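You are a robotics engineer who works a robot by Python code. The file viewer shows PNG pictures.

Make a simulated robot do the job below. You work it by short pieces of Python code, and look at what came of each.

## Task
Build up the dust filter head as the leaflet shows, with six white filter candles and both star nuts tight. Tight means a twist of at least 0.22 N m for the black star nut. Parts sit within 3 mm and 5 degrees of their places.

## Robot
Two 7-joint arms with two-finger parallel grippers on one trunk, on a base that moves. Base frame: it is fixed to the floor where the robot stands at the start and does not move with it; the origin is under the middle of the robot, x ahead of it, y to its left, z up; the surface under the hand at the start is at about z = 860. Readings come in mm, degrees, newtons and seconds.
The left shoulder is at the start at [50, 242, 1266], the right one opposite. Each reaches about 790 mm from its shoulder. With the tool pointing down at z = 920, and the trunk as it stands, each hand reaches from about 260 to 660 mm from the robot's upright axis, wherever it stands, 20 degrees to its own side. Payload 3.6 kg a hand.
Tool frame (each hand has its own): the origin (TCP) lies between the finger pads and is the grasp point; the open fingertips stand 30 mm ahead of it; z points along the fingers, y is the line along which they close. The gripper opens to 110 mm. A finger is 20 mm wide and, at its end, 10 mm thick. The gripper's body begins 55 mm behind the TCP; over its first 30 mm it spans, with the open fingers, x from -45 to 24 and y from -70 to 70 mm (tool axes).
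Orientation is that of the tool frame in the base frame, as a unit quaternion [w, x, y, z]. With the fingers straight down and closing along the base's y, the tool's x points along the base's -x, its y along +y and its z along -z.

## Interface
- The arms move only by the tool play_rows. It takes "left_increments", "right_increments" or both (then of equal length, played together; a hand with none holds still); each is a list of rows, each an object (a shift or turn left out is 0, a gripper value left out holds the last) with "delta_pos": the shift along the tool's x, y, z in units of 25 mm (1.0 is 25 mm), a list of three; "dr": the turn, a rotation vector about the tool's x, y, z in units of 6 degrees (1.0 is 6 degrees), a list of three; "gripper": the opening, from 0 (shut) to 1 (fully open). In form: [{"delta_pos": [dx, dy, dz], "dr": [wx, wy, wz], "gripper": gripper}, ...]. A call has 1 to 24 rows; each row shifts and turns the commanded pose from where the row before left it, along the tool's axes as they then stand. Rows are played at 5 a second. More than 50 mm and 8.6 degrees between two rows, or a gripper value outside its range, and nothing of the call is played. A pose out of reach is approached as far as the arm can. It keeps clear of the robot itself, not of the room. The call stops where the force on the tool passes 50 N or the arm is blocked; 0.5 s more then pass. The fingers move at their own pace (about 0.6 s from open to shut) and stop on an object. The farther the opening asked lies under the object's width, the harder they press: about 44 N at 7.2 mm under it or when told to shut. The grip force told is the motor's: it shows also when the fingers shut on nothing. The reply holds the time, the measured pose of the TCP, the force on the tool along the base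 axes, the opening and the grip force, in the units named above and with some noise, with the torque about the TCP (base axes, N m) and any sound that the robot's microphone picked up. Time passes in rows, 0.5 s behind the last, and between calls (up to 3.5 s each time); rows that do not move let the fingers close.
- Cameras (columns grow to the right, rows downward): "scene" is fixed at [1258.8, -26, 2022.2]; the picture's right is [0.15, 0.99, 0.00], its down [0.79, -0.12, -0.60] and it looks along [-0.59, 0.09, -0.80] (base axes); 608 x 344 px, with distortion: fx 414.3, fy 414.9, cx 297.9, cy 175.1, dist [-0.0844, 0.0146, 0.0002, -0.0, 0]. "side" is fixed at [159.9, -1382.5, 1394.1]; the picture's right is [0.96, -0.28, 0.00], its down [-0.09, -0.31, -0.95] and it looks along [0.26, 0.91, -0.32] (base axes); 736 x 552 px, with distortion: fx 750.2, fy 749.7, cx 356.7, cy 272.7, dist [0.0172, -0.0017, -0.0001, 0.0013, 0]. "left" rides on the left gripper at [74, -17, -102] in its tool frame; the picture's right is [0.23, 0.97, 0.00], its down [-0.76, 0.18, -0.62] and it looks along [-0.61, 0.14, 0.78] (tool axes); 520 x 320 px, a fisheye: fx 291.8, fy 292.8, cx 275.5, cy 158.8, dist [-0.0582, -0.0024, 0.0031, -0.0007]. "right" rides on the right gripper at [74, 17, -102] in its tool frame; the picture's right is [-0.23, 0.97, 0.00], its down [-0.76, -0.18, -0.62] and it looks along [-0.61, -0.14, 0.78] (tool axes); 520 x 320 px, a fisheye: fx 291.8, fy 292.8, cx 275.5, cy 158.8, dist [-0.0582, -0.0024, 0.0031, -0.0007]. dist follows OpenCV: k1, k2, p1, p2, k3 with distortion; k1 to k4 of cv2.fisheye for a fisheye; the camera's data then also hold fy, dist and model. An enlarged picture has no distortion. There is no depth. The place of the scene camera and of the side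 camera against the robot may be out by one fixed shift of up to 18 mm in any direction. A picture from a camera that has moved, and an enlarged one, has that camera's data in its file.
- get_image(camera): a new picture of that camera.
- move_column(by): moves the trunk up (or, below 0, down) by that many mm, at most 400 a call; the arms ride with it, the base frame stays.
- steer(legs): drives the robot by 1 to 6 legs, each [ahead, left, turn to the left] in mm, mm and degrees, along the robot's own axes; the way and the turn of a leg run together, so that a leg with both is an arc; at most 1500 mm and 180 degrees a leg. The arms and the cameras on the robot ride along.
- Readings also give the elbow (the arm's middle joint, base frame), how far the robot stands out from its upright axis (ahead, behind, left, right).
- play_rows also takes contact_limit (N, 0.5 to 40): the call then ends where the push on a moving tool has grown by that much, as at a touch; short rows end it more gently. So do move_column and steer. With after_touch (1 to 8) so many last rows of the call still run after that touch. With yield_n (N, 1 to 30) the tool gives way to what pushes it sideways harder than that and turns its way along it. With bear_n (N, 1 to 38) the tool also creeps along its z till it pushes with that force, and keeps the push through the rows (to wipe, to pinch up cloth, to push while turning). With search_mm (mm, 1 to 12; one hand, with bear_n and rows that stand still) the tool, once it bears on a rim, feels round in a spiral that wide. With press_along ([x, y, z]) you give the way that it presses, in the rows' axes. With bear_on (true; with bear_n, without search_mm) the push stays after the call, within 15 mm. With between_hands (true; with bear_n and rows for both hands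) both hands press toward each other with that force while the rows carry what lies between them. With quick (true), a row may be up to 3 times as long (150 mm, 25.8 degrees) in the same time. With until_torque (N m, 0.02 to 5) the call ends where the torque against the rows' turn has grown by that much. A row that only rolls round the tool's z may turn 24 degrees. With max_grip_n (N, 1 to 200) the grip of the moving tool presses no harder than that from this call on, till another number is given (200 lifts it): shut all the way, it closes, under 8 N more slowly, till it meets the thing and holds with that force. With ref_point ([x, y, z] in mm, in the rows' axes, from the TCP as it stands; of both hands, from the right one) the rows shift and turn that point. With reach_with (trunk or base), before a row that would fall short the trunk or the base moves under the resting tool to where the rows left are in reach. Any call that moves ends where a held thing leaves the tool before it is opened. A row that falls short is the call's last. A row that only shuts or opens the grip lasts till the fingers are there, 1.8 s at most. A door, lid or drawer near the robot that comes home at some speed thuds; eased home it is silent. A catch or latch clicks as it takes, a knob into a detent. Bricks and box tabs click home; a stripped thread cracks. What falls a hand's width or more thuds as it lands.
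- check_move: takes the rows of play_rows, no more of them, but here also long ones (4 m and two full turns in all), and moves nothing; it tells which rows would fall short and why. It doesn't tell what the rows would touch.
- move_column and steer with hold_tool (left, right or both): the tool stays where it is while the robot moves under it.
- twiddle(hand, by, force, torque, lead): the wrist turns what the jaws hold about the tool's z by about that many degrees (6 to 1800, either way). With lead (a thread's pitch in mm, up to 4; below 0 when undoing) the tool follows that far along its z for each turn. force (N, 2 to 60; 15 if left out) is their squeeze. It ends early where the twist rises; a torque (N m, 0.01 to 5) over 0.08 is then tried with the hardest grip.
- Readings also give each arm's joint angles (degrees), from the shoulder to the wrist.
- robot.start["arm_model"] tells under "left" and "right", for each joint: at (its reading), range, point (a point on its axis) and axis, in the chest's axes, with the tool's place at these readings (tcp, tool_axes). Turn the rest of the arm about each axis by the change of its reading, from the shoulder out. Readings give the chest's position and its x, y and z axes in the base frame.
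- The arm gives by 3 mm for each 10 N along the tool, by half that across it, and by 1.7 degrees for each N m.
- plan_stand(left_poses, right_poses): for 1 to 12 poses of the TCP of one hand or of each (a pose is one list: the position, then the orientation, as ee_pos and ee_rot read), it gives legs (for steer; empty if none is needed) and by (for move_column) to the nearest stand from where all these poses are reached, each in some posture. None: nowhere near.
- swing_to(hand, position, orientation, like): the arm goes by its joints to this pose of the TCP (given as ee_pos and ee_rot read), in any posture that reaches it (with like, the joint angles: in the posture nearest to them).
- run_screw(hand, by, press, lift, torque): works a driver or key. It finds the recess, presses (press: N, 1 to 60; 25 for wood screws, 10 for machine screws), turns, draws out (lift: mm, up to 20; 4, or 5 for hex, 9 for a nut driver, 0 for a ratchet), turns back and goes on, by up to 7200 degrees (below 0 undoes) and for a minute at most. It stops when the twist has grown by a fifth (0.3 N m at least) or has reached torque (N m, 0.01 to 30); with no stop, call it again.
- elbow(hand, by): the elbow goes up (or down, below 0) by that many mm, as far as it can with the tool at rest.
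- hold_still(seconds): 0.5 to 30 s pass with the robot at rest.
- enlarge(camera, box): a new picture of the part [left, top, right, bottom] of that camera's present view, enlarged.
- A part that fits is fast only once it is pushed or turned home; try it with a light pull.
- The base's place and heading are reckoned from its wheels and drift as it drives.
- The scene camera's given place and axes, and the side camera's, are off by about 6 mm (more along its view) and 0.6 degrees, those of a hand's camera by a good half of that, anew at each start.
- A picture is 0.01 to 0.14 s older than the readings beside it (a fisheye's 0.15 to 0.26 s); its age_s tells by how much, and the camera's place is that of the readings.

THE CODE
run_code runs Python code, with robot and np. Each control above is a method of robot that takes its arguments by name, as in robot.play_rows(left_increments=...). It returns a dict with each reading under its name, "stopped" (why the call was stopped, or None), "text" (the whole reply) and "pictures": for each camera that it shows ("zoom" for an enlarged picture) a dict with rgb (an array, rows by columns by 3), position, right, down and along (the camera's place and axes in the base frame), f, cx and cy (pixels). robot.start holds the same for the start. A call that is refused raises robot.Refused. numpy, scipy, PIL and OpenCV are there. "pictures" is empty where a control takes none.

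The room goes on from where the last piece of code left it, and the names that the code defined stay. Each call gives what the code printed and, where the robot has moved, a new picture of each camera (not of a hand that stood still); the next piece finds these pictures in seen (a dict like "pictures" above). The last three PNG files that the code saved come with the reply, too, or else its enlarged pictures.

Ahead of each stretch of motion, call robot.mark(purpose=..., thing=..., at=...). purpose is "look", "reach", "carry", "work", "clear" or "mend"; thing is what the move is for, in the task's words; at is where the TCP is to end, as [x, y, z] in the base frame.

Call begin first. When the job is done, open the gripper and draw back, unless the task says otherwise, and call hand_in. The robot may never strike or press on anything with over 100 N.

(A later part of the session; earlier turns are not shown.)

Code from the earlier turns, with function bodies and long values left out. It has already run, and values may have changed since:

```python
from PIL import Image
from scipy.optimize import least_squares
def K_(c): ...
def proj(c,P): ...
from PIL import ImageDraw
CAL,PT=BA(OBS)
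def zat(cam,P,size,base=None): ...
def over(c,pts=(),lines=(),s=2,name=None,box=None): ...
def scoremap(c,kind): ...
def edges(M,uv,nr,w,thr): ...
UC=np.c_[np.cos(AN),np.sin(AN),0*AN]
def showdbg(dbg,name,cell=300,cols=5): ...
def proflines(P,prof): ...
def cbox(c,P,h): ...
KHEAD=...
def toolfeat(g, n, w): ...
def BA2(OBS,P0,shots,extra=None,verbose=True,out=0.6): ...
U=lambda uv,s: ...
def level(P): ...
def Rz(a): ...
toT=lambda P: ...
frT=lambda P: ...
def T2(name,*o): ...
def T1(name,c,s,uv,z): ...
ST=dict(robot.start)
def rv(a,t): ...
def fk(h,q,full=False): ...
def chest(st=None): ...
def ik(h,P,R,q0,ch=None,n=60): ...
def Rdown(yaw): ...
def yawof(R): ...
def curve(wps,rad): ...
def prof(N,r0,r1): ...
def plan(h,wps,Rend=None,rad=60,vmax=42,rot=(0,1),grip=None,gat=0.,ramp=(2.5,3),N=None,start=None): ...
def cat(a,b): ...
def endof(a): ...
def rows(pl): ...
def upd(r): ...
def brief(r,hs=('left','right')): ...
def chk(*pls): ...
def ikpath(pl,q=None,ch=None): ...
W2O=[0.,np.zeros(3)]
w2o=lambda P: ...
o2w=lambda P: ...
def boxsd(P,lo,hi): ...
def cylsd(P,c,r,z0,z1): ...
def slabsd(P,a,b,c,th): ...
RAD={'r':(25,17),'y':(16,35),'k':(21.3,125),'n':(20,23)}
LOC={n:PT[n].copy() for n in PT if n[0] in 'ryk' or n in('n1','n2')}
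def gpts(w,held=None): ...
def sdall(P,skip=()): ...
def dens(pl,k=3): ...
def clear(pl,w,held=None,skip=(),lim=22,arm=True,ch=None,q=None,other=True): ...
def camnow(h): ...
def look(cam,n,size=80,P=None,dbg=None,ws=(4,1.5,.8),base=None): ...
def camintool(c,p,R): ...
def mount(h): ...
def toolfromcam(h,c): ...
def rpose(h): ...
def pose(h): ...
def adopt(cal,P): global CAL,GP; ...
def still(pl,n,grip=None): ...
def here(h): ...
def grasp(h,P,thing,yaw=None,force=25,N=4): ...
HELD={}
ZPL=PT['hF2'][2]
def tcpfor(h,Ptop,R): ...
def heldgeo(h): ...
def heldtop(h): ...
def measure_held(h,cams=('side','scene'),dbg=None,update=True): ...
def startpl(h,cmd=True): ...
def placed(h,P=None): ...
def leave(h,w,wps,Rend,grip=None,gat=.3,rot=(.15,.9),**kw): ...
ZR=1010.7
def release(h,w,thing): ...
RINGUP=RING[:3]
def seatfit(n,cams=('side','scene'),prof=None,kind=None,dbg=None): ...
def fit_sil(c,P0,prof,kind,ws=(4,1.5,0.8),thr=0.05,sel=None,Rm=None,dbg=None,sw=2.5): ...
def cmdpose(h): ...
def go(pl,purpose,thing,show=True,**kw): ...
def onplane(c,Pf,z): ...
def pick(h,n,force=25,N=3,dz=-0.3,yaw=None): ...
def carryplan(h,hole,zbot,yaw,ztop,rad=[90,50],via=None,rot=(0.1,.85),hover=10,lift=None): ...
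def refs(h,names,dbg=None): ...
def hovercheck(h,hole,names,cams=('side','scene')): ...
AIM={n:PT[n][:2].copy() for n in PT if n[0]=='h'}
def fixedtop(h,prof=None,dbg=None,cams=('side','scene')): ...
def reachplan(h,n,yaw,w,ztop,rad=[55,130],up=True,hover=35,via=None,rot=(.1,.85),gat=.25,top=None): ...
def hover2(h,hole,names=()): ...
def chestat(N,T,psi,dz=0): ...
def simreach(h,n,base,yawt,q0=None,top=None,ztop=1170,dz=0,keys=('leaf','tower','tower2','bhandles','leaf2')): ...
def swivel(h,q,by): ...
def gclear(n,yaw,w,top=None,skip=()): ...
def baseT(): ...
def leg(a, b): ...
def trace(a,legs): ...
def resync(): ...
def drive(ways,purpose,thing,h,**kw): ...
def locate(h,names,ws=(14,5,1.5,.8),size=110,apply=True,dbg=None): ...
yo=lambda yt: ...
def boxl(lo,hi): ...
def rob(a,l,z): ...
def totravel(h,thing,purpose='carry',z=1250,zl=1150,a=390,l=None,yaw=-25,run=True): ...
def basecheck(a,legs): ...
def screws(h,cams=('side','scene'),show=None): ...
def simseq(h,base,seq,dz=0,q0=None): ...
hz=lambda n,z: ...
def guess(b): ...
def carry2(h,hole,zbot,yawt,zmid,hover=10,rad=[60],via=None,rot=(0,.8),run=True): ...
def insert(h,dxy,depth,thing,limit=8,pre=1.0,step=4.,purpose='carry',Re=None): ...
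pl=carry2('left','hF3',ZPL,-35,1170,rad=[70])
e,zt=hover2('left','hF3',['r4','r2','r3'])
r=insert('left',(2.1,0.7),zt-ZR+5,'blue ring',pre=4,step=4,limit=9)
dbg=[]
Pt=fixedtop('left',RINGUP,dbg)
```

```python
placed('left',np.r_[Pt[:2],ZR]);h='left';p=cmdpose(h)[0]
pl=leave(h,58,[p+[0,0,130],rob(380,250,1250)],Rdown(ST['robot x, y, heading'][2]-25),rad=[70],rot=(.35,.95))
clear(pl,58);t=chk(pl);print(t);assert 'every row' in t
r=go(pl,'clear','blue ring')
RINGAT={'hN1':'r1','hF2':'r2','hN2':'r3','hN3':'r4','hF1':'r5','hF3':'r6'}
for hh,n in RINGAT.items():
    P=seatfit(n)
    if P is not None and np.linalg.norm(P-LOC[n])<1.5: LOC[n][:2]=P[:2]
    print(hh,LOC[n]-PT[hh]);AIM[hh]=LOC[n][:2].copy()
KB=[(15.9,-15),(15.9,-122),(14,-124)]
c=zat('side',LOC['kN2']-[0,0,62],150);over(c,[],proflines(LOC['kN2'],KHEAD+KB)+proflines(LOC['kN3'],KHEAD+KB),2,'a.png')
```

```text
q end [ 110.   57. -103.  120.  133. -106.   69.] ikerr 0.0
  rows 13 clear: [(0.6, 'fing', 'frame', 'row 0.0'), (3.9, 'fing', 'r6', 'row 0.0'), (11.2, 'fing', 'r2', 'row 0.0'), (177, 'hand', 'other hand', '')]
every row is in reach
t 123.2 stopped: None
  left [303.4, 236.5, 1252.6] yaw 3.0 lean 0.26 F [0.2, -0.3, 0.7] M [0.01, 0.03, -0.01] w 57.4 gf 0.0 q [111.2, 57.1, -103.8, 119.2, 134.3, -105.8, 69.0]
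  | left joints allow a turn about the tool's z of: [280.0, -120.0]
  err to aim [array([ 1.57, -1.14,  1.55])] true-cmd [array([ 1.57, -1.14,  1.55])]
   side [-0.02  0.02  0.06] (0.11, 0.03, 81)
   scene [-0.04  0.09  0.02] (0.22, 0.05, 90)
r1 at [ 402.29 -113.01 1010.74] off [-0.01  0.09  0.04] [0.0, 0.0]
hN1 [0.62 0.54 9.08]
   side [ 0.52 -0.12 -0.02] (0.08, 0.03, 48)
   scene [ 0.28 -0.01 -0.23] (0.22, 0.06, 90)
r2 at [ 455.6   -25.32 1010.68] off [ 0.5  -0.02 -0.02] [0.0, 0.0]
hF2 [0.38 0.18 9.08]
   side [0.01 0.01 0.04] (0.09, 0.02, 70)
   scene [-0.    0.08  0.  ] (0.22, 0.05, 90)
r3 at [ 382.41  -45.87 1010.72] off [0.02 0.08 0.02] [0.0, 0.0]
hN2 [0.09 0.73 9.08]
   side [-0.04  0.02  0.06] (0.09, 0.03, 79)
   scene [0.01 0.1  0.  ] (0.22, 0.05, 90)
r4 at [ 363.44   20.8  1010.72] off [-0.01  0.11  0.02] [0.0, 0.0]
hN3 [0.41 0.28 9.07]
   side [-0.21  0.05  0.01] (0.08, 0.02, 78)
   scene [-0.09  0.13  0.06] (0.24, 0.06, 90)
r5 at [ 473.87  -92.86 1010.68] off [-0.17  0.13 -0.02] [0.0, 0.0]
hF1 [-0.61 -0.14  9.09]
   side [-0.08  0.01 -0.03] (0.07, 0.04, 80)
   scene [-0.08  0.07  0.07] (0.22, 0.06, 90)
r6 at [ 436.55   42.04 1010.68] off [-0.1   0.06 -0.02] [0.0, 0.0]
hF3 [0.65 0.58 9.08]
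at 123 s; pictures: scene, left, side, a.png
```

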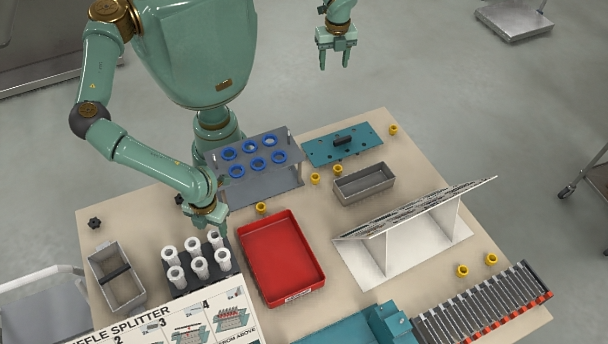

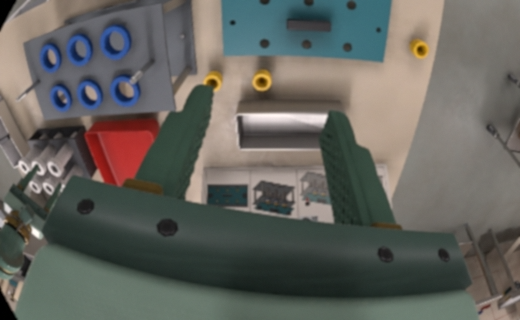

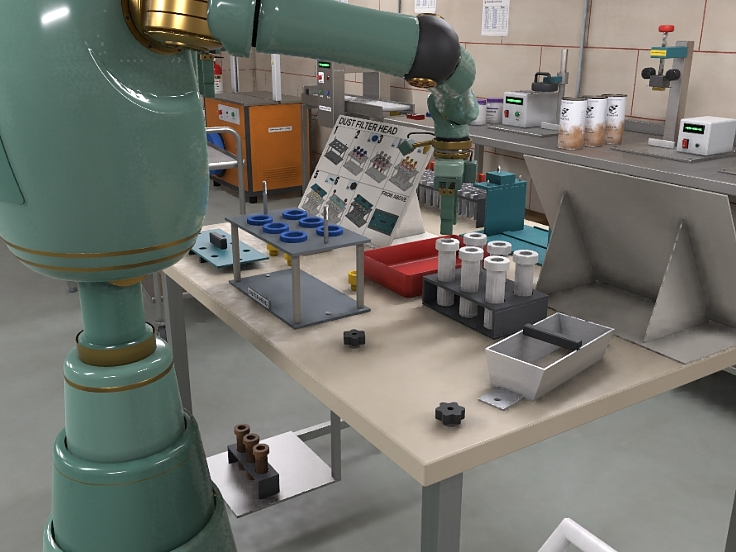

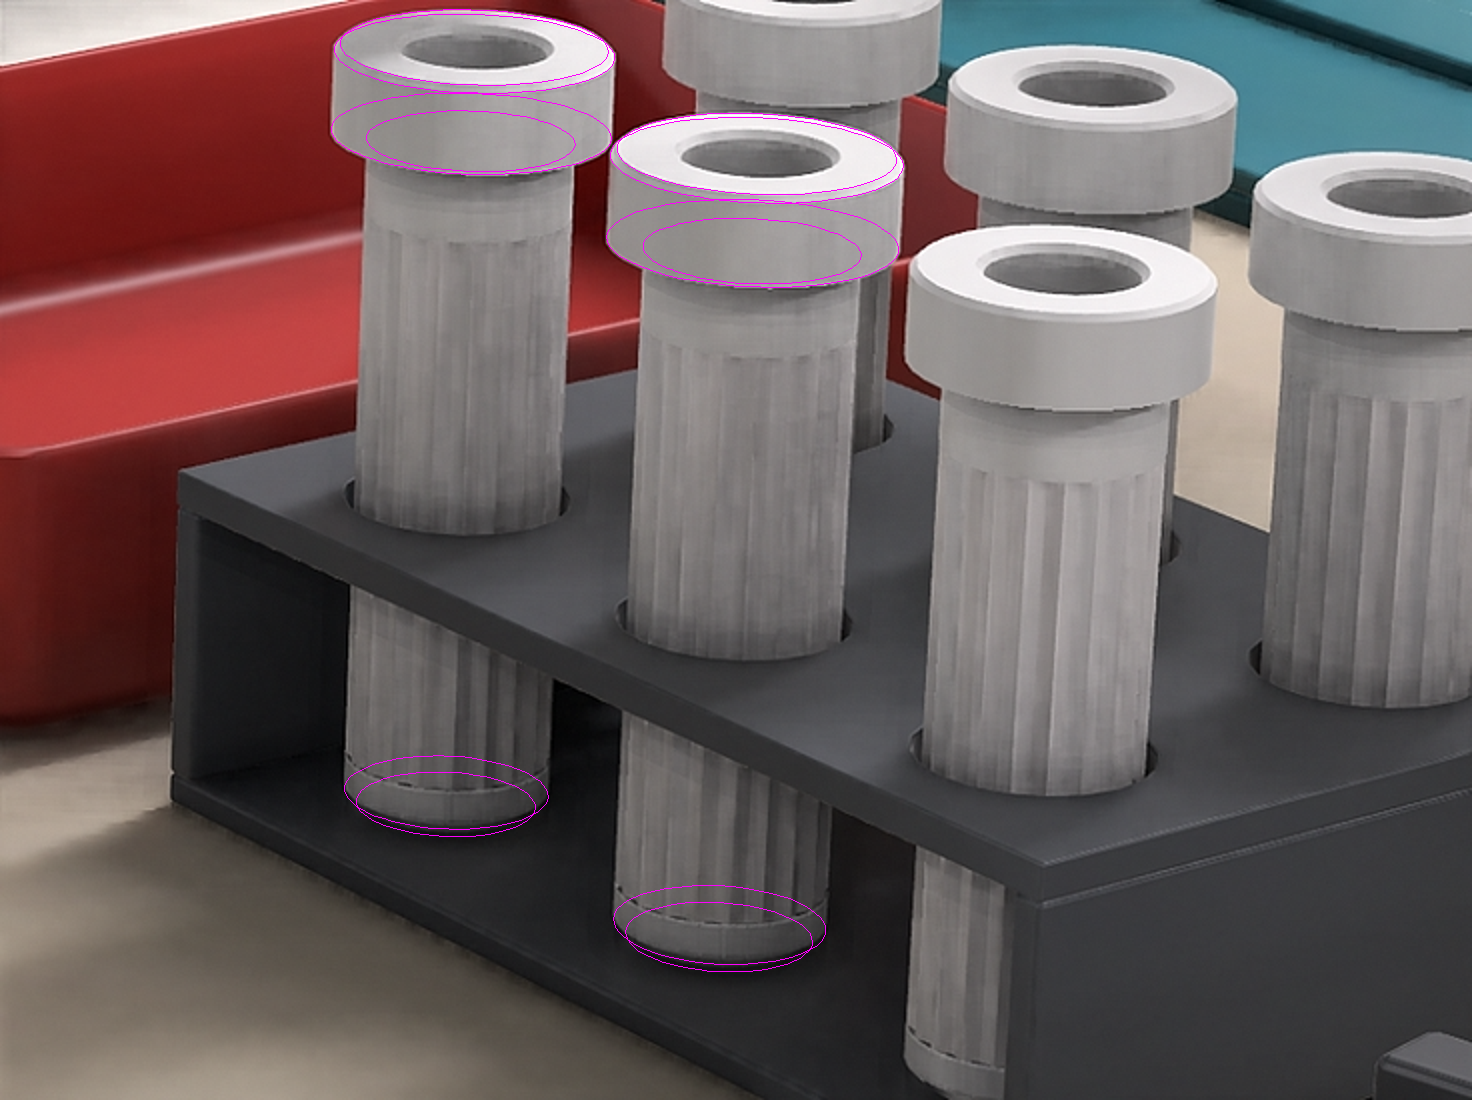

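```python
RAD['k']=(21.3,124);RAD['y']=(15.8,34.6)
_g=gpts
def gpts(w,held=None):
    G=_g(w,None)
    if held is not None:
        r,hh,top=held;rr=lambda z:(r if z<=14 else 16) if hh>100 else (r if z<=19.5 or hh<30 else 10.5)
        G['held']=np.concatenate([UC[::8]*rr(z)+[0,0,top+z] for z in np.linspace(0,hh,max(2,int(hh/6)))])
    return G
r=pick('right','kN3',dz=0)
def candleplan(hole,ztop=1222,zv=1146,hover=10,yawt=-45,bias=(0,-1.5,0)):
    h='right';n,o=HELD[h];Re=Rdown(yo(yawt));T=tcpfor(h,w2o(np.r_[AIM[hole],ZR+hover+124])-bias,Re);p,R=cmdpose(h)
    pl=plan(h,[[p[0],p[1],ztop],[T[0],T[1],ztop],T],Re,rad=[ztop-zv,45],rot=(.3,.85),start=(p,R),ramp=(4.5,4),vmax=38)
    clear(pl,ST[h+'_grip_width'],heldgeo(h),skip=(n,'table','rack'));print(chk(pl));return pl
pl=candleplan('hF3',ztop=1200,zv=1110)
```

```text
right kN3 across [ 1.05  1.61 -0.14] on z [1.   1.66] (0.07, 0.02, 83)
t 125.4 stopped: None
  right [678.9, -166.1, 1008.6] yaw -29.9 lean 0.11 F [0.5, 0.2, 0.2] M [-0.02, 0.03, 0.0] w 41.1 gf 21.6 q [75.7, 36.1, -100.6, 67.8, -117.2, 79.2, -110.9]
  | right joints allow a turn about the tool's z of: [300.0, -60.0]
  err to aim [array([-0.77,  0.96,  0.32])] true-cmd [array([ 0.05,  0.32, -1.52])]
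held in tool [-0.67 -0.04 17.82] was [-1.16 -0.41 17.82] (0.08, 0.03, 60)
  q end [  90.    8.  -96.   90. -122.  101.  -71.] ikerr 0.0
  rows 18 clear: [(10.0, 'held', 'r6', 'row 18.0'), (18.9, 'fing', 'kF3', 'row 0.0'), (19.4, 'held', 'frame', 'row 18.0'), (20.3, 'fing', 'kN2', 'row 0.0'), (89, 'hand', 'other hand', '')]
every row is in reach
at 125 s; pictures: scene, right, side, a.png
```

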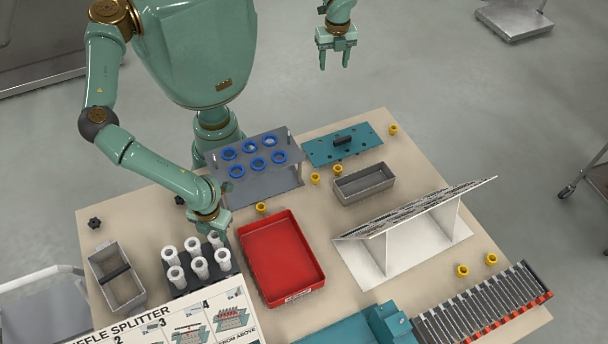

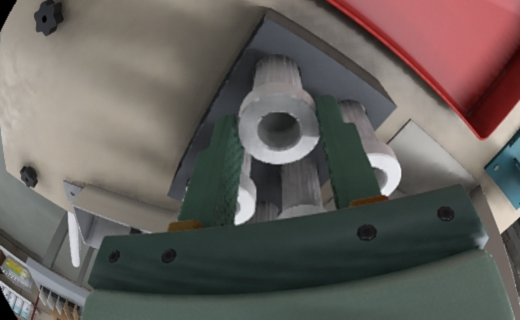

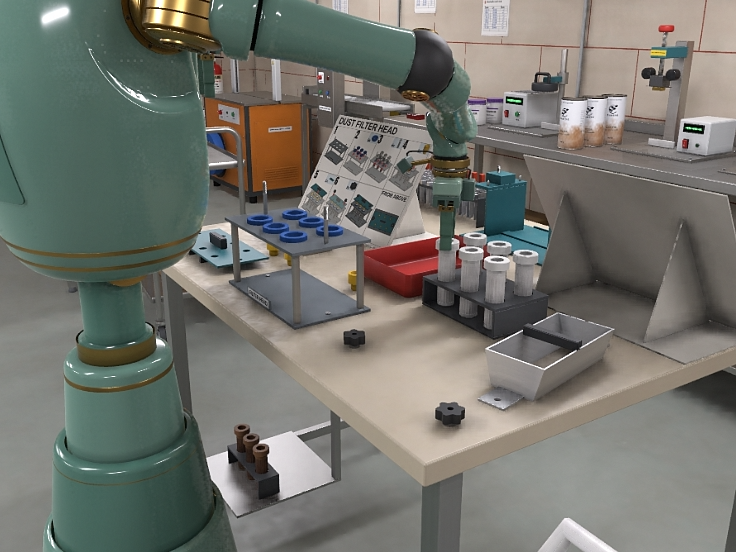

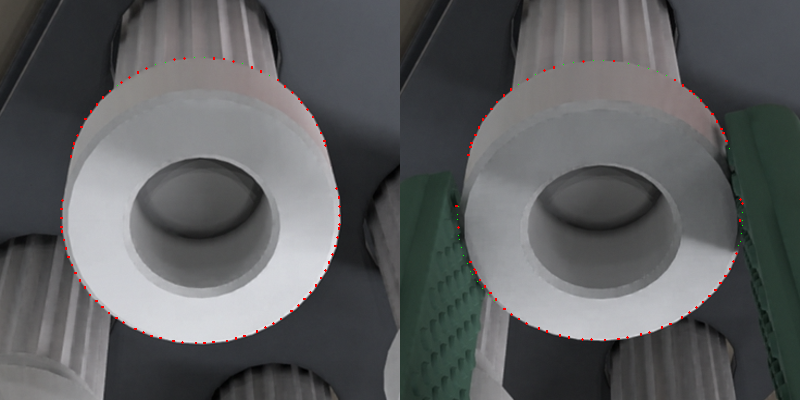

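```python
r=go(still(pl,2),'carry','white filter candle')
def candle_contour(c,B,a):
    # B bottom centre, a unit axis (up). Returns 3D silhouette points and their outward 3D normals
    v=B+a*60-c['position'];v=v-a*(v@a);v/=np.linalg.norm(v);s=np.cross(a,v);X=[];Nn=[]
    for z in np.arange(4,104,3.):
        for sg in(1,-1): X.append(B+a*z+s*sg*15.85);Nn.append(s*sg)
    el=np.arcsin(abs((B-c['position'])@a)/np.linalg.norm(B-c['position']))
    r_,z_=(15.85,2.0) if el>np.radians(42) else (15.85,2.0)
    for t in np.radians(np.arange(-78,79,6.)):
        u=-v*np.cos(t)+s*np.sin(t);X.append(B+a*z_+u*r_);Nn.append(u)
    return np.array(X),np.array(Nn)
def fitcandle(h,cams=('side','scene'),show='a.png',B0=None,zmin=None):
    p,R=pose(h);B=o2w(p+R@(HELD[h][1]+[0,0,124])) if B0 is None else B0;a0=Rz(-W2O[0])@-R[:,2]
    C=[zat(cam,B+[0,0,50],135) for cam in cams];Ms=[scoremap(c,'rgb') for c in C];x=np.zeros(5)
    def st(x): a=a0+[x[3]/100,x[4]/100,0];return B+x[:3],a/np.linalg.norm(a)
    def mod(c,x):
        b,a=st(x);X,Nn=candle_contour(c,b,a);uv=proj(c,X);tg=np.where((np.arange(len(X))<68)[:,None],a,np.cross(a,Nn));t2=proj(c,X+tg*.1)-uv
        n2=np.c_[t2[:,1],-t2[:,0]];n2/=np.linalg.norm(n2,axis=1)[:,None];n2*=np.sign(((proj(c,X+Nn*.1)-uv)*n2).sum(1))[:,None];return uv,n2,X
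    for w in(3.5,2,1,.7):
        D=[]
        for c,M in zip(C,Ms):
            ppm=c['f']/((B-c['position'])@c['along']);uv,n2,X=mod(c,x);E,ok=edges(M,uv,n2,max(w*ppm,2),.025)
            if zmin: ok&=X[:,2]>zmin
            D.append((c,E,ok,n2,ppm))
        fs=max(w/6,.12)
        def f(x):
            r=np.concatenate([((mod(c,x)[0]-E)*n2).sum(1)[ok]/ppm for c,E,ok,n2,ppm in D]);return np.r_[fs*np.sign(r)*np.sqrt(np.log1p((r/fs)**2)),x*[.02,.02,.15,.05,.05]]
        x=least_squares(f,x).x
    b,a=st(x);ims=[]
    for c,E,ok,n2,ppm in D:
        uv=mod(c,x)[0];r=((uv-E)*n2).sum(1)/ppm;g=ok&(abs(r)<.35);print('  ',c['cam'],'inliers L/R/end',g[0:68:2].sum(),g[1:68:2].sum(),g[68:].sum())
        ce=(uv.max(0)+uv.min(0))/2;hh=(uv.max(0)-uv.min(0)).max()*.68;bx=[int(ce[0]-hh*.7),int(ce[1]-hh)];n=int(2*hh);s=700/n
        im=Image.fromarray(c['rgb']).crop((bx[0],bx[1],bx[0]+int(n*.7),bx[1]+n)).resize((int(int(n*.7)*s),700),Image.BICUBIC);d=ImageDraw.Draw(im)
        for u,k in zip((uv+.5-bx)*s-.5,g): d.ellipse([u[0]-1,u[1]-1,u[0]+1,u[1]+1],fill=(255,0,0) if k else (0,255,0))
        ims.append(im)
    W=Image.new('RGB',(sum(i.width for i in ims),700));xx=0
    for i in ims: W.paste(i,(xx,0));xx+=i.width
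    W.save(show);print('   bottom',b,'minus hand',b-B,'axis lean (mm per 100)',a[:2]*100,'tool',a0[:2]*100);return b,a
b,a=fitcandle('right');print('to ring',AIM['hF3']-b[:2],b[2]-ZR)
```

```text
t 129.9 stopped: None
  right [441.9, 46.7, 1161.5] yaw -29.8 lean 0.23 F [0.5, 0.7, 0.1] M [0.01, 0.03, -0.02] w 41.1 gf 21.5 q [91.2, 8.6, -96.6, 90.2, -121.3, 100.1, -71.4]
  | right joints allow a turn about the tool's z of: [260.0, -100.0]
  err to aim [array([ 1.73, -1.07, -1.32])] true-cmd [array([ 1.73, -1.07, -1.32])]
   side inliers L/R/end 34 32 26
   scene inliers L/R/end 29 33 27
   bottom [ 438.38   40.89 1019.74] minus hand [-0.15 -1.79  0.36] axis lean (mm per 100) [-0.18  0.35] tool [-0.18 -0.12]
to ring [-1.83  1.16] 9.038807189236536
at 130 s; pictures: scene, right, side, a.png
```

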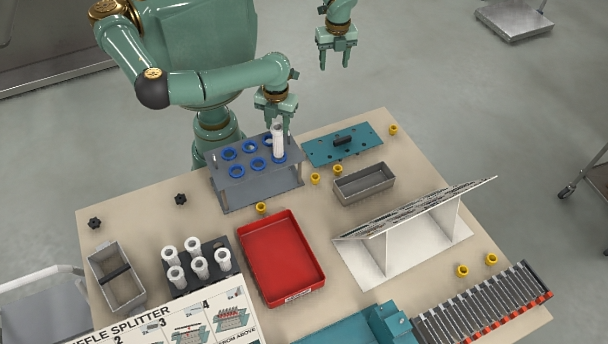

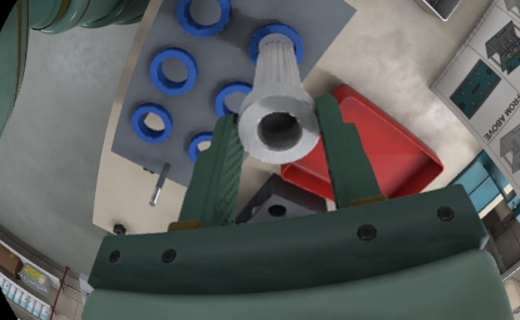

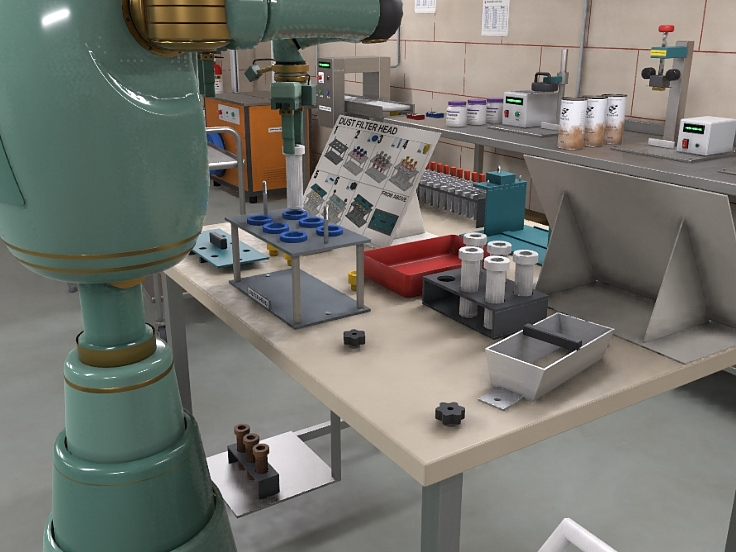

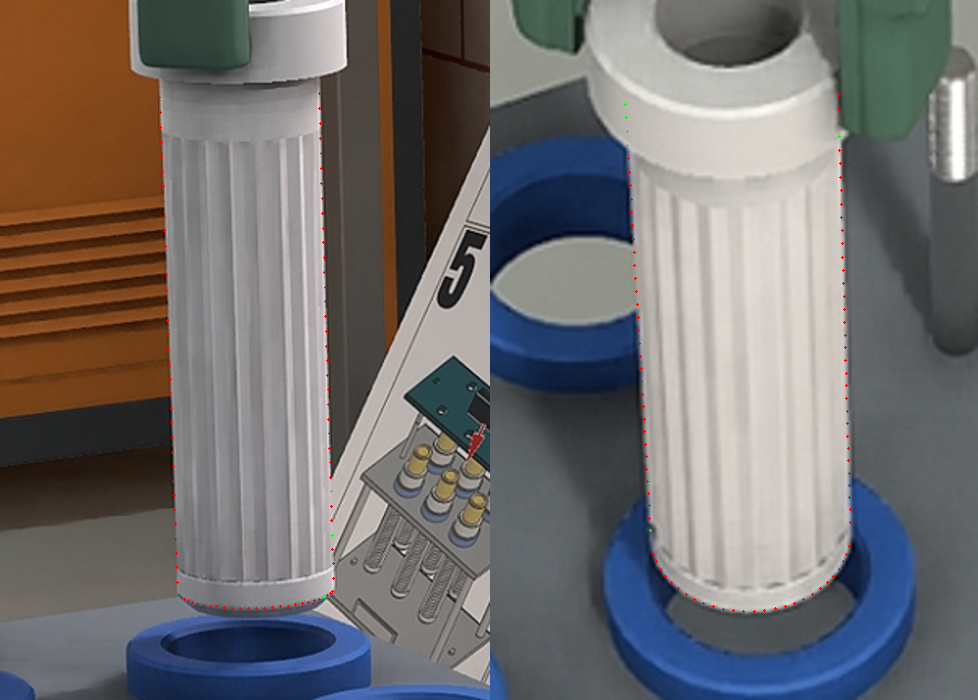

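```python
ZK=ZR+14
def candle_in(b,hole,limit=12,extra=5):
    e=(np.r_[0.7*AIM[hole]+0.3*PT[hole][:2],0]-[b[0],b[1],0])@Rz(W2O[0]).T;depth=b[2]+124-ZK+extra;print('move',e[:2],depth)
    r=insert('right',e[:2],depth,'white filter candle',pre=3,step=(depth-3)/22.9,limit=limit)
    dbg=[];Pt=fixedtop('right',KHEAD,dbg);showdbg(dbg,'a.png',450)
    if Pt is not None: print('head minus seat',Pt-np.r_[PT[hole][:2],ZK])
    return Pt
Pt=candle_in(b,'hF3')
```

```text
move [-2.01  1.02] 124.03880718923642
t 135.6 stopped: stopped in row 24 (right hand): the force on the tool changed by as much as was asked; the commanded pose now lies on the row's line, as far along as the tool got
  right [440.0, 49.5, 1043.3] yaw -29.8 lean 0.26 F [0.0, 0.5, 0.6] M [0.03, -0.04, 0.0] w 41.1 gf 21.5 q [77.2, 5.8, -101.7, 81.9, -129.2, 89.5, -69.5]
  | right joints allow a turn about the tool's z of: [260.0, -110.0] / stopped in row 24 (right hand): the force on the tool changed by as much as was asked; the commanded pose now lies on the row's line, as far along as the tool got
  err to aim [array([-0.28,  0.65,  5.51])] true-cmd [array([0., 0., 0.])]
   side across [ 0.65 -0.23 -0.41] (0.09, 0.03, 79)
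   scene across [ 0.47 -1.19 -0.47] (0.11, 0.06, 59)
   top by fixed cameras [ 436.52   43.02 1024.6 ] minus hand [ 0.54 -1.18 -0.25] [0.1, 0.1]
head minus seat [ 0.63  1.56 -0.1 ]
at 136 s; pictures: scene, right, side, a.png
```

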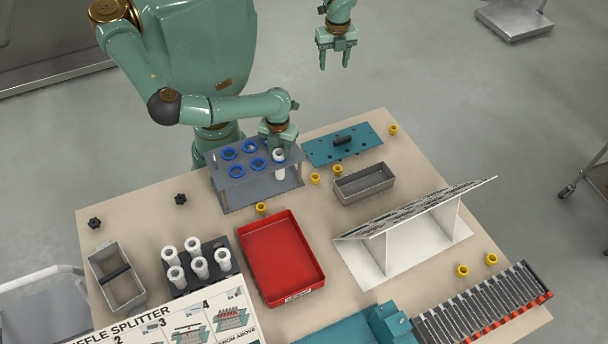

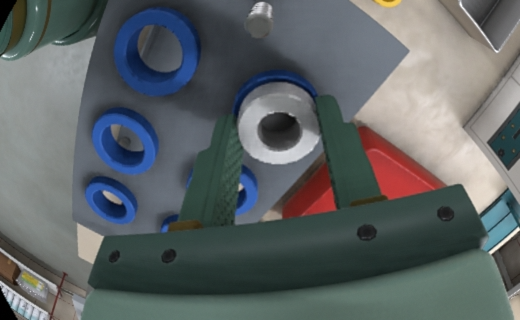

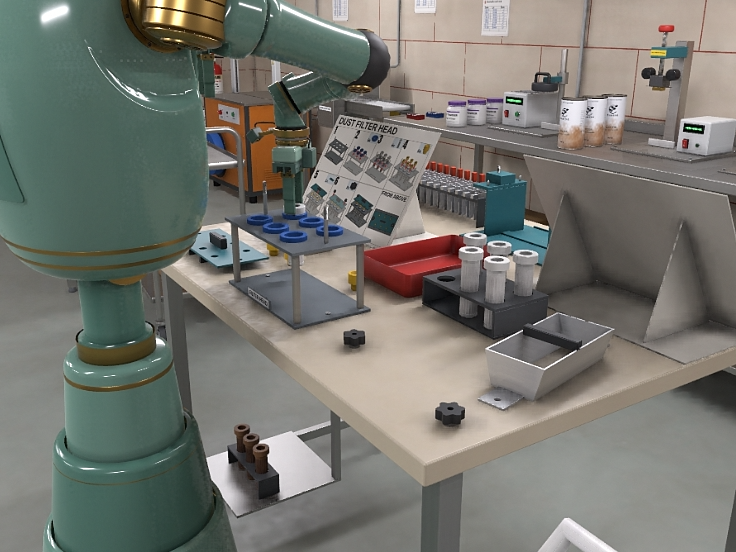

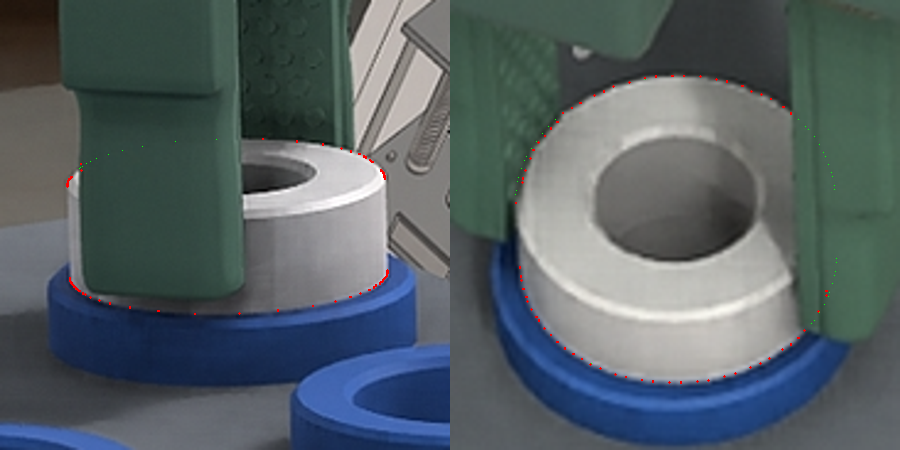

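```python
placed('right',np.r_[Pt[:2],ZK]);release('right',54,'white filter candle')
pl=reachplan('right','kF3',yo(-45),60,1125,rad=[45,65],hover=32)
```

```text
q end [  78.   25. -100.   41. -111.   84. -130.] ikerr 0.0
  rows 16 clear: [(3.9, 'fing', 'r6', 'row 0.0'), (7.9, 'fing', 'kN3', 'row 0.0'), (11.3, 'fing', 'frame', 'row 0.0'), (18.0, 'fing', 'r2', 'row 0.0'), (19.5, 'fing', 'r4', 'row 0.0'), (21.4, 'fing', 'kF3', 'row 15.0'), (106, 'hand', 'other hand', '')]
  q end [  74.   21.  -99.   33. -109.   81. -133.] ikerr 0.0
  rows 1 clear: [(15.8, 'fing', 'kF2', 'row 0.7')]
every row is in reach
at 136 s; pictures: scene, right, side
```

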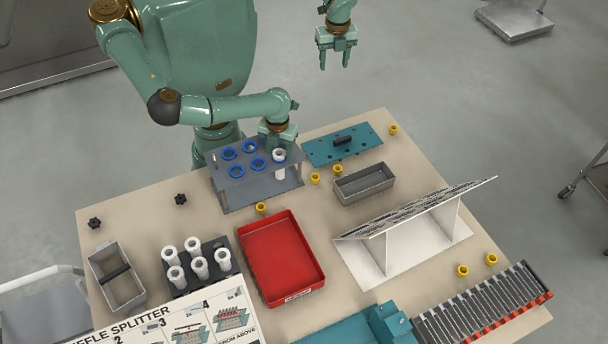

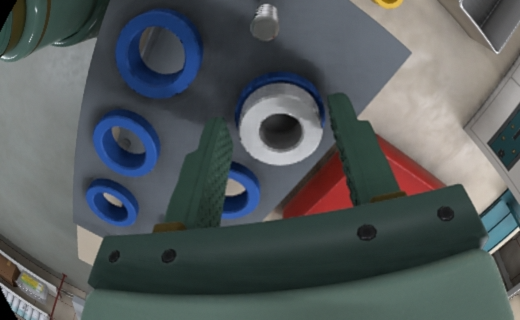

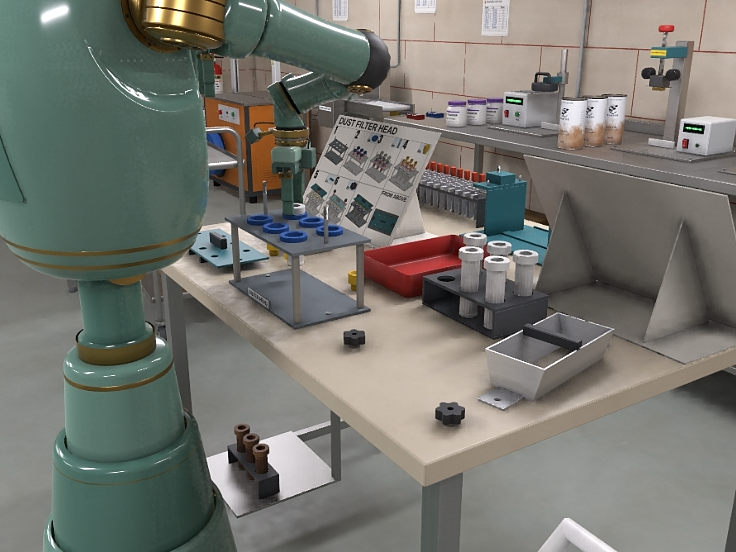

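```python
r=go(pl,'reach','white filter candle');assert not r['stopped']
r=pick('right','kF3',dz=0);assert not r['stopped'] and 39<ST['right_grip_width']<44
pl=candleplan('hN3',ztop=1205,zv=1120)
```

```text
t 139.6 stopped: None
  right [739.6, -152.7, 1040.1] yaw -29.9 lean 0.00 F [0.4, 0.2, -0.2] M [-0.03, -0.01, 0.0] w 59.7 gf 0.0 q [78.2, 25.3, -100.3, 41.9, -110.3, 83.5, -129.1]
  | right joints allow a turn about the tool's z of: [310.0, -40.0]
  err to aim [array([-1.23, -1.89,  0.72])] true-cmd [array([-1.23, -1.89,  0.72])]
right kF3 across [ 0.5   1.37 -0.26] on z [0.39 1.46] (-0.04, 0.03, 85)
t 142.0 stopped: None
  right [741.0, -151.5, 1008.6] yaw -29.9 lean 0.23 F [-0.1, -0.3, 0.6] M [-0.03, 0.01, 0.02] w 41.0 gf 26.0 q [75.3, 22.0, -99.5, 35.2, -109.0, 81.2, -131.7]
  | right joints allow a turn about the tool's z of: [310.0, -40.0]
  err to aim [array([ 0.68, -0.03, -0.39])] true-cmd [array([-0.55, -1.93,  0.34])]
held in tool [-0.61  0.01 17.11] was [ 0.57 -0.38 17.11] (-0.09, 0.04, 63)
  q end [  91.    7.  -96.  103. -124.  101.  -57.] ikerr 0.0
  rows 20 clear: [(10.0, 'held', 'r4', 'row 20.0'), (19.4, 'held', 'frame', 'row 20.0'), (20.0, 'fing', 'kF2', 'row 0.0'), (86, 'hand', 'other hand', '')]
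every row is in reach
at 142 s; pictures: scene, right, side, a.png
```

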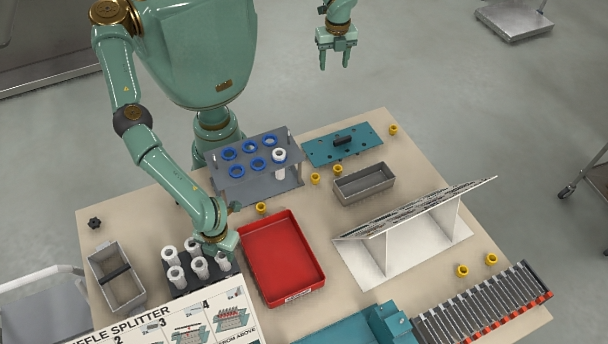

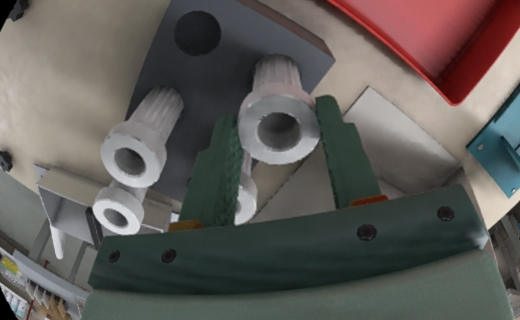

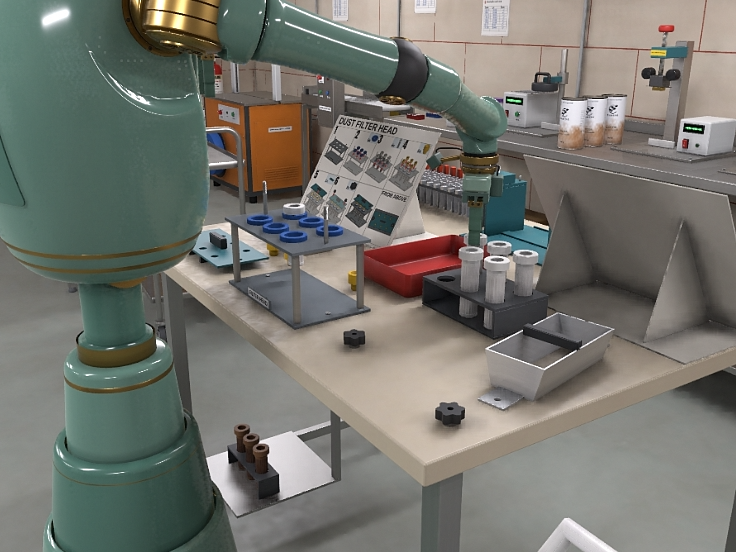

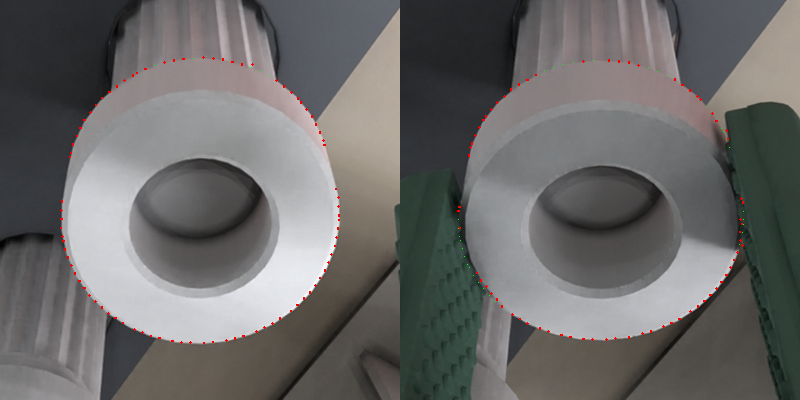

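```python
r=go(still(pl,2),'carry','white filter candle')
b,a=fitcandle('right');print('to ring',AIM['hN3']-b[:2],b[2]-ZR)
```

```text
t 146.5 stopped: None
  right [366.6, 28.5, 1163.9] yaw -30.1 lean 0.26 F [-0.3, -0.7, -1.0] M [0.01, 0.01, 0.01] w 41.0 gf 26.0 q [90.5, 6.7, -95.8, 103.5, -124.3, 101.8, -56.7]
  | right joints allow a turn about the tool's z of: [250.0, -120.0]
  err to aim [array([-1.64,  0.79,  1.46])] true-cmd [array([-1.64,  0.79,  1.46])]
   side inliers L/R/end 33 34 26
   scene inliers L/R/end 8 32 26
   bottom [ 363.06   20.63 1021.91] minus hand [ 0.81 -2.65 -0.25] axis lean (mm per 100) [0.03 0.83] tool [-0.35 -0.16]
to ring [0.38 0.16] 11.206850205188971
at 147 s; pictures: scene, right, side, a.png
```

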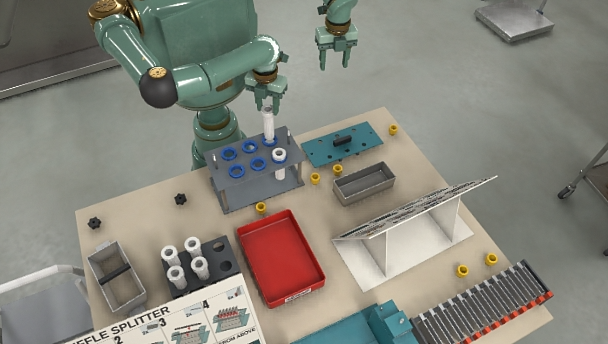

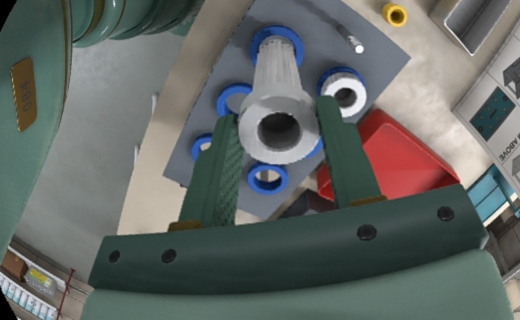

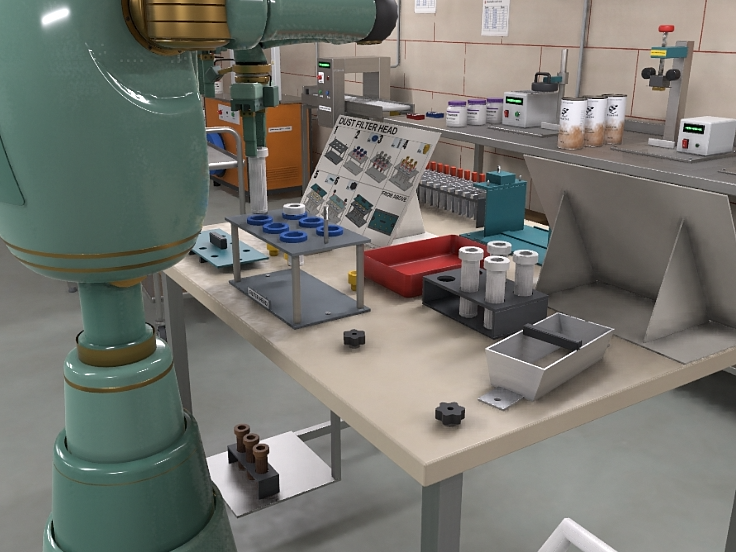

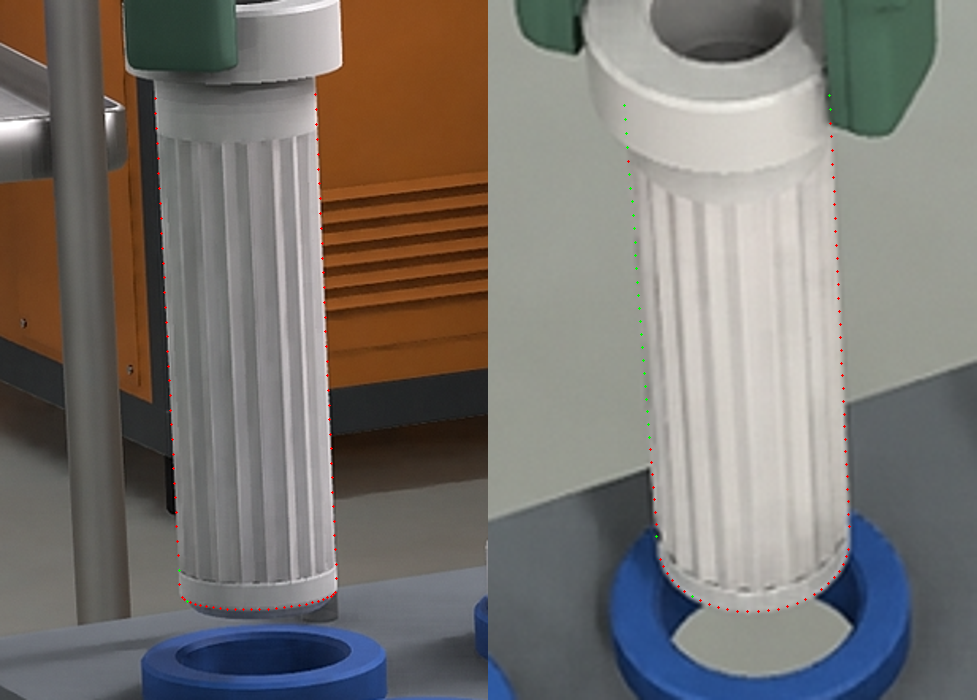

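```python
def candle_in(b,a,hole,limit=12,extra=5,drift=(0,0.4)):
    h='right';e=(np.r_[0.7*AIM[hole]+0.3*PT[hole][:2],0]-[b[0],b[1],0])@Rz(W2O[0]).T
    e2=(np.r_[PT[hole][:2],0]-[b[0]+a[0]*110+drift[0],b[1]+a[1]*110+drift[1],0])@Rz(W2O[0]).T
    depth=b[2]+124-ZK+extra;print('move',e[:2],'->',e2[:2],depth);p,R=pose(h);zs=np.r_[3,np.linspace(3,depth,24)[1:]]
    u=np.clip((zs-15)/(depth-20),0,1)[:,None];P=np.r_[[p],p+e*(1-u)+e2*u-zs[:,None]*[0,0,1]]
    r=go(dict(h=h,P=P,R=np.array([R]*len(P)),G=[None]*len(P)),'carry','white filter candle',contact_limit=limit)
    dbg=[];Pt=fixedtop('right',KHEAD,dbg);showdbg(dbg,'a.png',450)
    if Pt is not None: print('head minus seat',Pt-np.r_[PT[hole][:2],ZK])
    return Pt
Pt=candle_in(b,a,'hN3')
```

```text
move [0.26 0.08] -> [-0.08 -1.42] 126.20685020518908
t 152.5 stopped: stopped in row 24 (right hand): the force on the tool changed by as much as was asked; the commanded pose now lies on the row's line, as far along as the tool got
  right [365.1, 28.1, 1044.0] yaw -30.1 lean 0.47 F [1.3, 0.5, 2.2] M [0.01, -0.02, -0.03] w 41.0 gf 25.7 q [78.1, 5.0, -105.2, 96.5, -132.6, 90.0, -53.3]
  | right joints allow a turn about the tool's z of: [240.0, -130.0] / stopped in row 24 (right hand): the force on the tool changed by as much as was asked; the commanded pose now lies on the row's line, as far along as the tool got
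  err to aim [array([0.09, 0.99, 5.64])] true-cmd [array([0., 0., 0.])]
   side across [ 1.28 -0.5  -1.22] (0.06, 0.04, 70)
   scene across [ 1.03 -1.85 -1.03] (0.08, 0.07, 58)
   top by fixed cameras [ 362.97   20.92 1024.69] minus hand [ 1.1  -1.84 -0.9 ] [0.0, 0.0]
head minus seat [-0.06  0.4  -0.01]
at 152 s; pictures: scene, right, side, a.png
```

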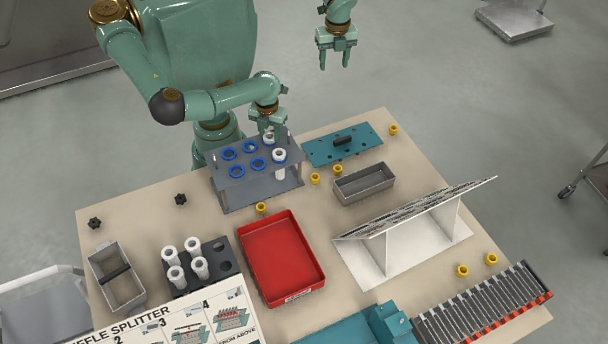

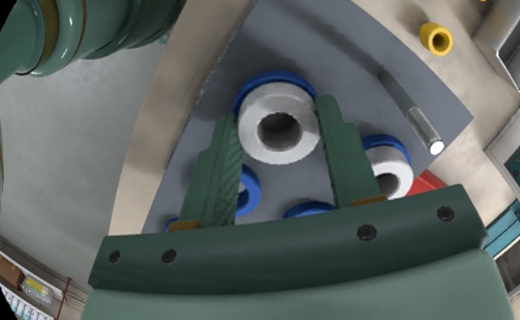

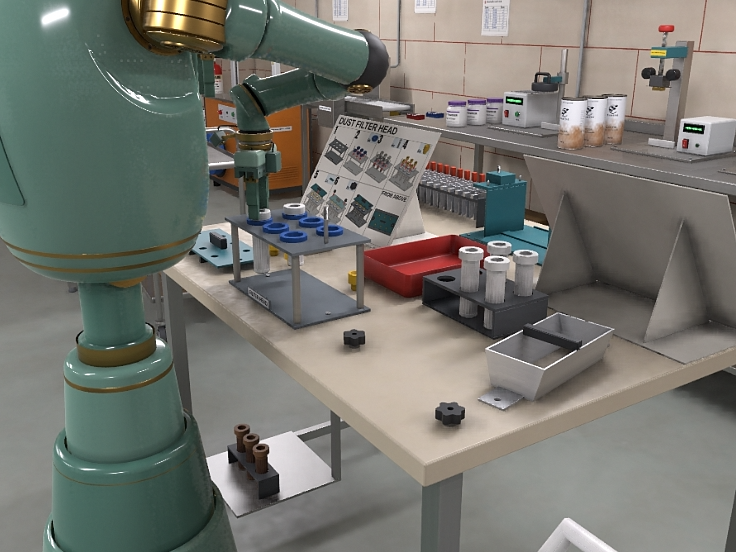

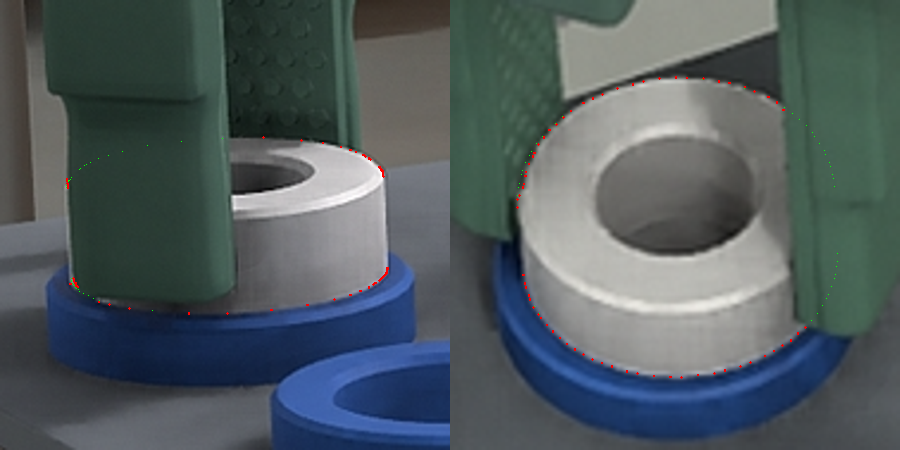

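```python
def safe(pl,w,held=None,skip=(),m=8,head=1.0):
    # least clearance once the start is left; must be at least m (or no less than at the start)
    Ps,Rs=dens(pl);worst=(999,)
    for g,X in gpts(w,held).items():
        A=(np.einsum('nij,mj->nmi',Rs,X)+Ps[:,None]).reshape(-1,3)
        for n,d in sdall(A,skip).items():
            d=d.reshape(len(Ps),-1).min(1);lim=min(m,d[0]-1.0)
            if d.min()<lim: raise RuntimeError('too near: %s %s %.1f at row %.1f'%(g,n,d.min(),d.argmin()/3))
    t=chk(pl)
    if 'every row' not in t: raise RuntimeError(t)
def candle_cycle(n,hole,zreach=1125,ztop=1205,zv=1120,via=None):
    h='right';pl=reachplan(h,n,yo(-45),60,zreach,rad=[45,65],hover=32);safe(pl,60)
    r=go(pl,'reach','white filter candle');assert not r['stopped']
    r=pick(h,n,dz=0);assert not r['stopped'] and 39<ST['right_grip_width']<44
    pl=candleplan(hole,ztop=ztop,zv=zv,bias=(0.5,-1.8,0));safe(pl,42,heldgeo(h),skip=(n,'table','rack'))
    r=go(still(pl,2),'carry','white filter candle');assert not r['stopped']
    b,a=fitcandle(h);print('to ring',AIM[hole]-b[:2],b[2]-ZR);return b,a
placed('right',np.r_[Pt[:2],ZK]);release('right',54,'white filter candle')
b,a=candle_cycle('kN2','hF2',zreach=1130,ztop=1210,zv=1130)
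```

```text
q end [  82.   46. -106.   75. -112.   78. -115.] ikerr 0.0
  rows 17 clear: [(4.7, 'fing', 'r4', 'row 0.0'), (7.8, 'fing', 'kF3', 'row 0.0'), (11.3, 'fing', 'frame', 'row 0.0'), (11.6, 'fing', 'sL', 'row 0.0'), (18.0, 'fing', 'r3', 'row 0.0'), (21.4, 'fing', 'kN2', 'row 16.0'), (96, 'hand', 'other hand', '')]
  q end [  78.   44. -106.   71. -112.   75. -115.] ikerr 0.0
  rows 1 clear: [(15.8, 'fing', 'kF2', 'row 0.7'), (15.8, 'fing', 'kN1', 'row 0.7')]
every row is in reach
t 156.9 stopped: None
  right [693.0, -234.4, 1037.3] yaw -30.0 lean 0.11 F [-0.2, 0.5, 0.3] M [0.01, -0.03, -0.01] w 59.8 gf 0.0 q [81.7, 46.7, -106.0, 74.5, -112.2, 77.9, -115.3]
  | right joints allow a turn about the tool's z of: [310.0, -60.0]
  err to aim [array([-1.31, -2.1 , -3.43])] true-cmd [array([-1.31, -2.1 , -3.43])]
right kN2 across [ 0.44  1.62 -0.37] on z [0.29 1.74] (0.08, 0.02, 85)
t 159.4 stopped: None
  right [695.4, -230.3, 1010.3] yaw -30.0 lean 0.11 F [-0.2, -0.6, -0.6] M [0.01, 0.03, 0.0] w 41.0 gf 26.1 q [78.2, 43.9, -105.6, 70.1, -111.9, 74.7, -115.2]
  | right joints allow a turn about the tool's z of: [310.0, -60.0]
  err to aim [array([-0.1 ,  1.47,  0.49])] true-cmd [array([-1.4 , -0.63, -2.94])]
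held in tool [-0.63 -0.06 17.99] was [-0.8  -1.22 17.99] (0.15, 0.03, 62)
  q end [  94.   21. -100.  104. -120.   97.  -69.] ikerr 0.0
  rows 18 clear: [(10.0, 'held', 'r2', 'row 18.0'), (17.6, 'fing', 'kF2', 'row 0.0'), (19.4, 'held', 'frame', 'row 18.0'), (20.9, 'fing', 'kN1', 'row 0.0'), (20.9, 'held', 'kF2', 'row 0.0'), (152, 'hand', 'other hand', '')]
every row is in reach
t 163.5 stopped: None
  right [457.2, -22.4, 1161.9] yaw -30.0 lean 0.16 F [0.5, -0.7, -1.4] M [0.02, 0.01, -0.04] w 41.0 gf 25.9 q [93.6, 21.1, -100.0, 104.0, -119.4, 96.5, -68.6]
  | right joints allow a turn about the tool's z of: [270.0, -110.0]
  err to aim [array([ 0.4 , -1.36, -1.73])] true-cmd [array([ 0.4 , -1.36, -1.73])]
   side inliers L/R/end 34 30 23
   scene inliers L/R/end 30 30 27
   bottom [ 455.57  -27.02 1019.89] minus hand [ 0.24 -2.5   0.93] axis lean (mm per 100) [-0.09  0.5 ] tool [ 0.11 -0.25]
to ring [0.03 1.7 ] 9.194334690506025
at 164 s; pictures: scene, right, side, a.png
```

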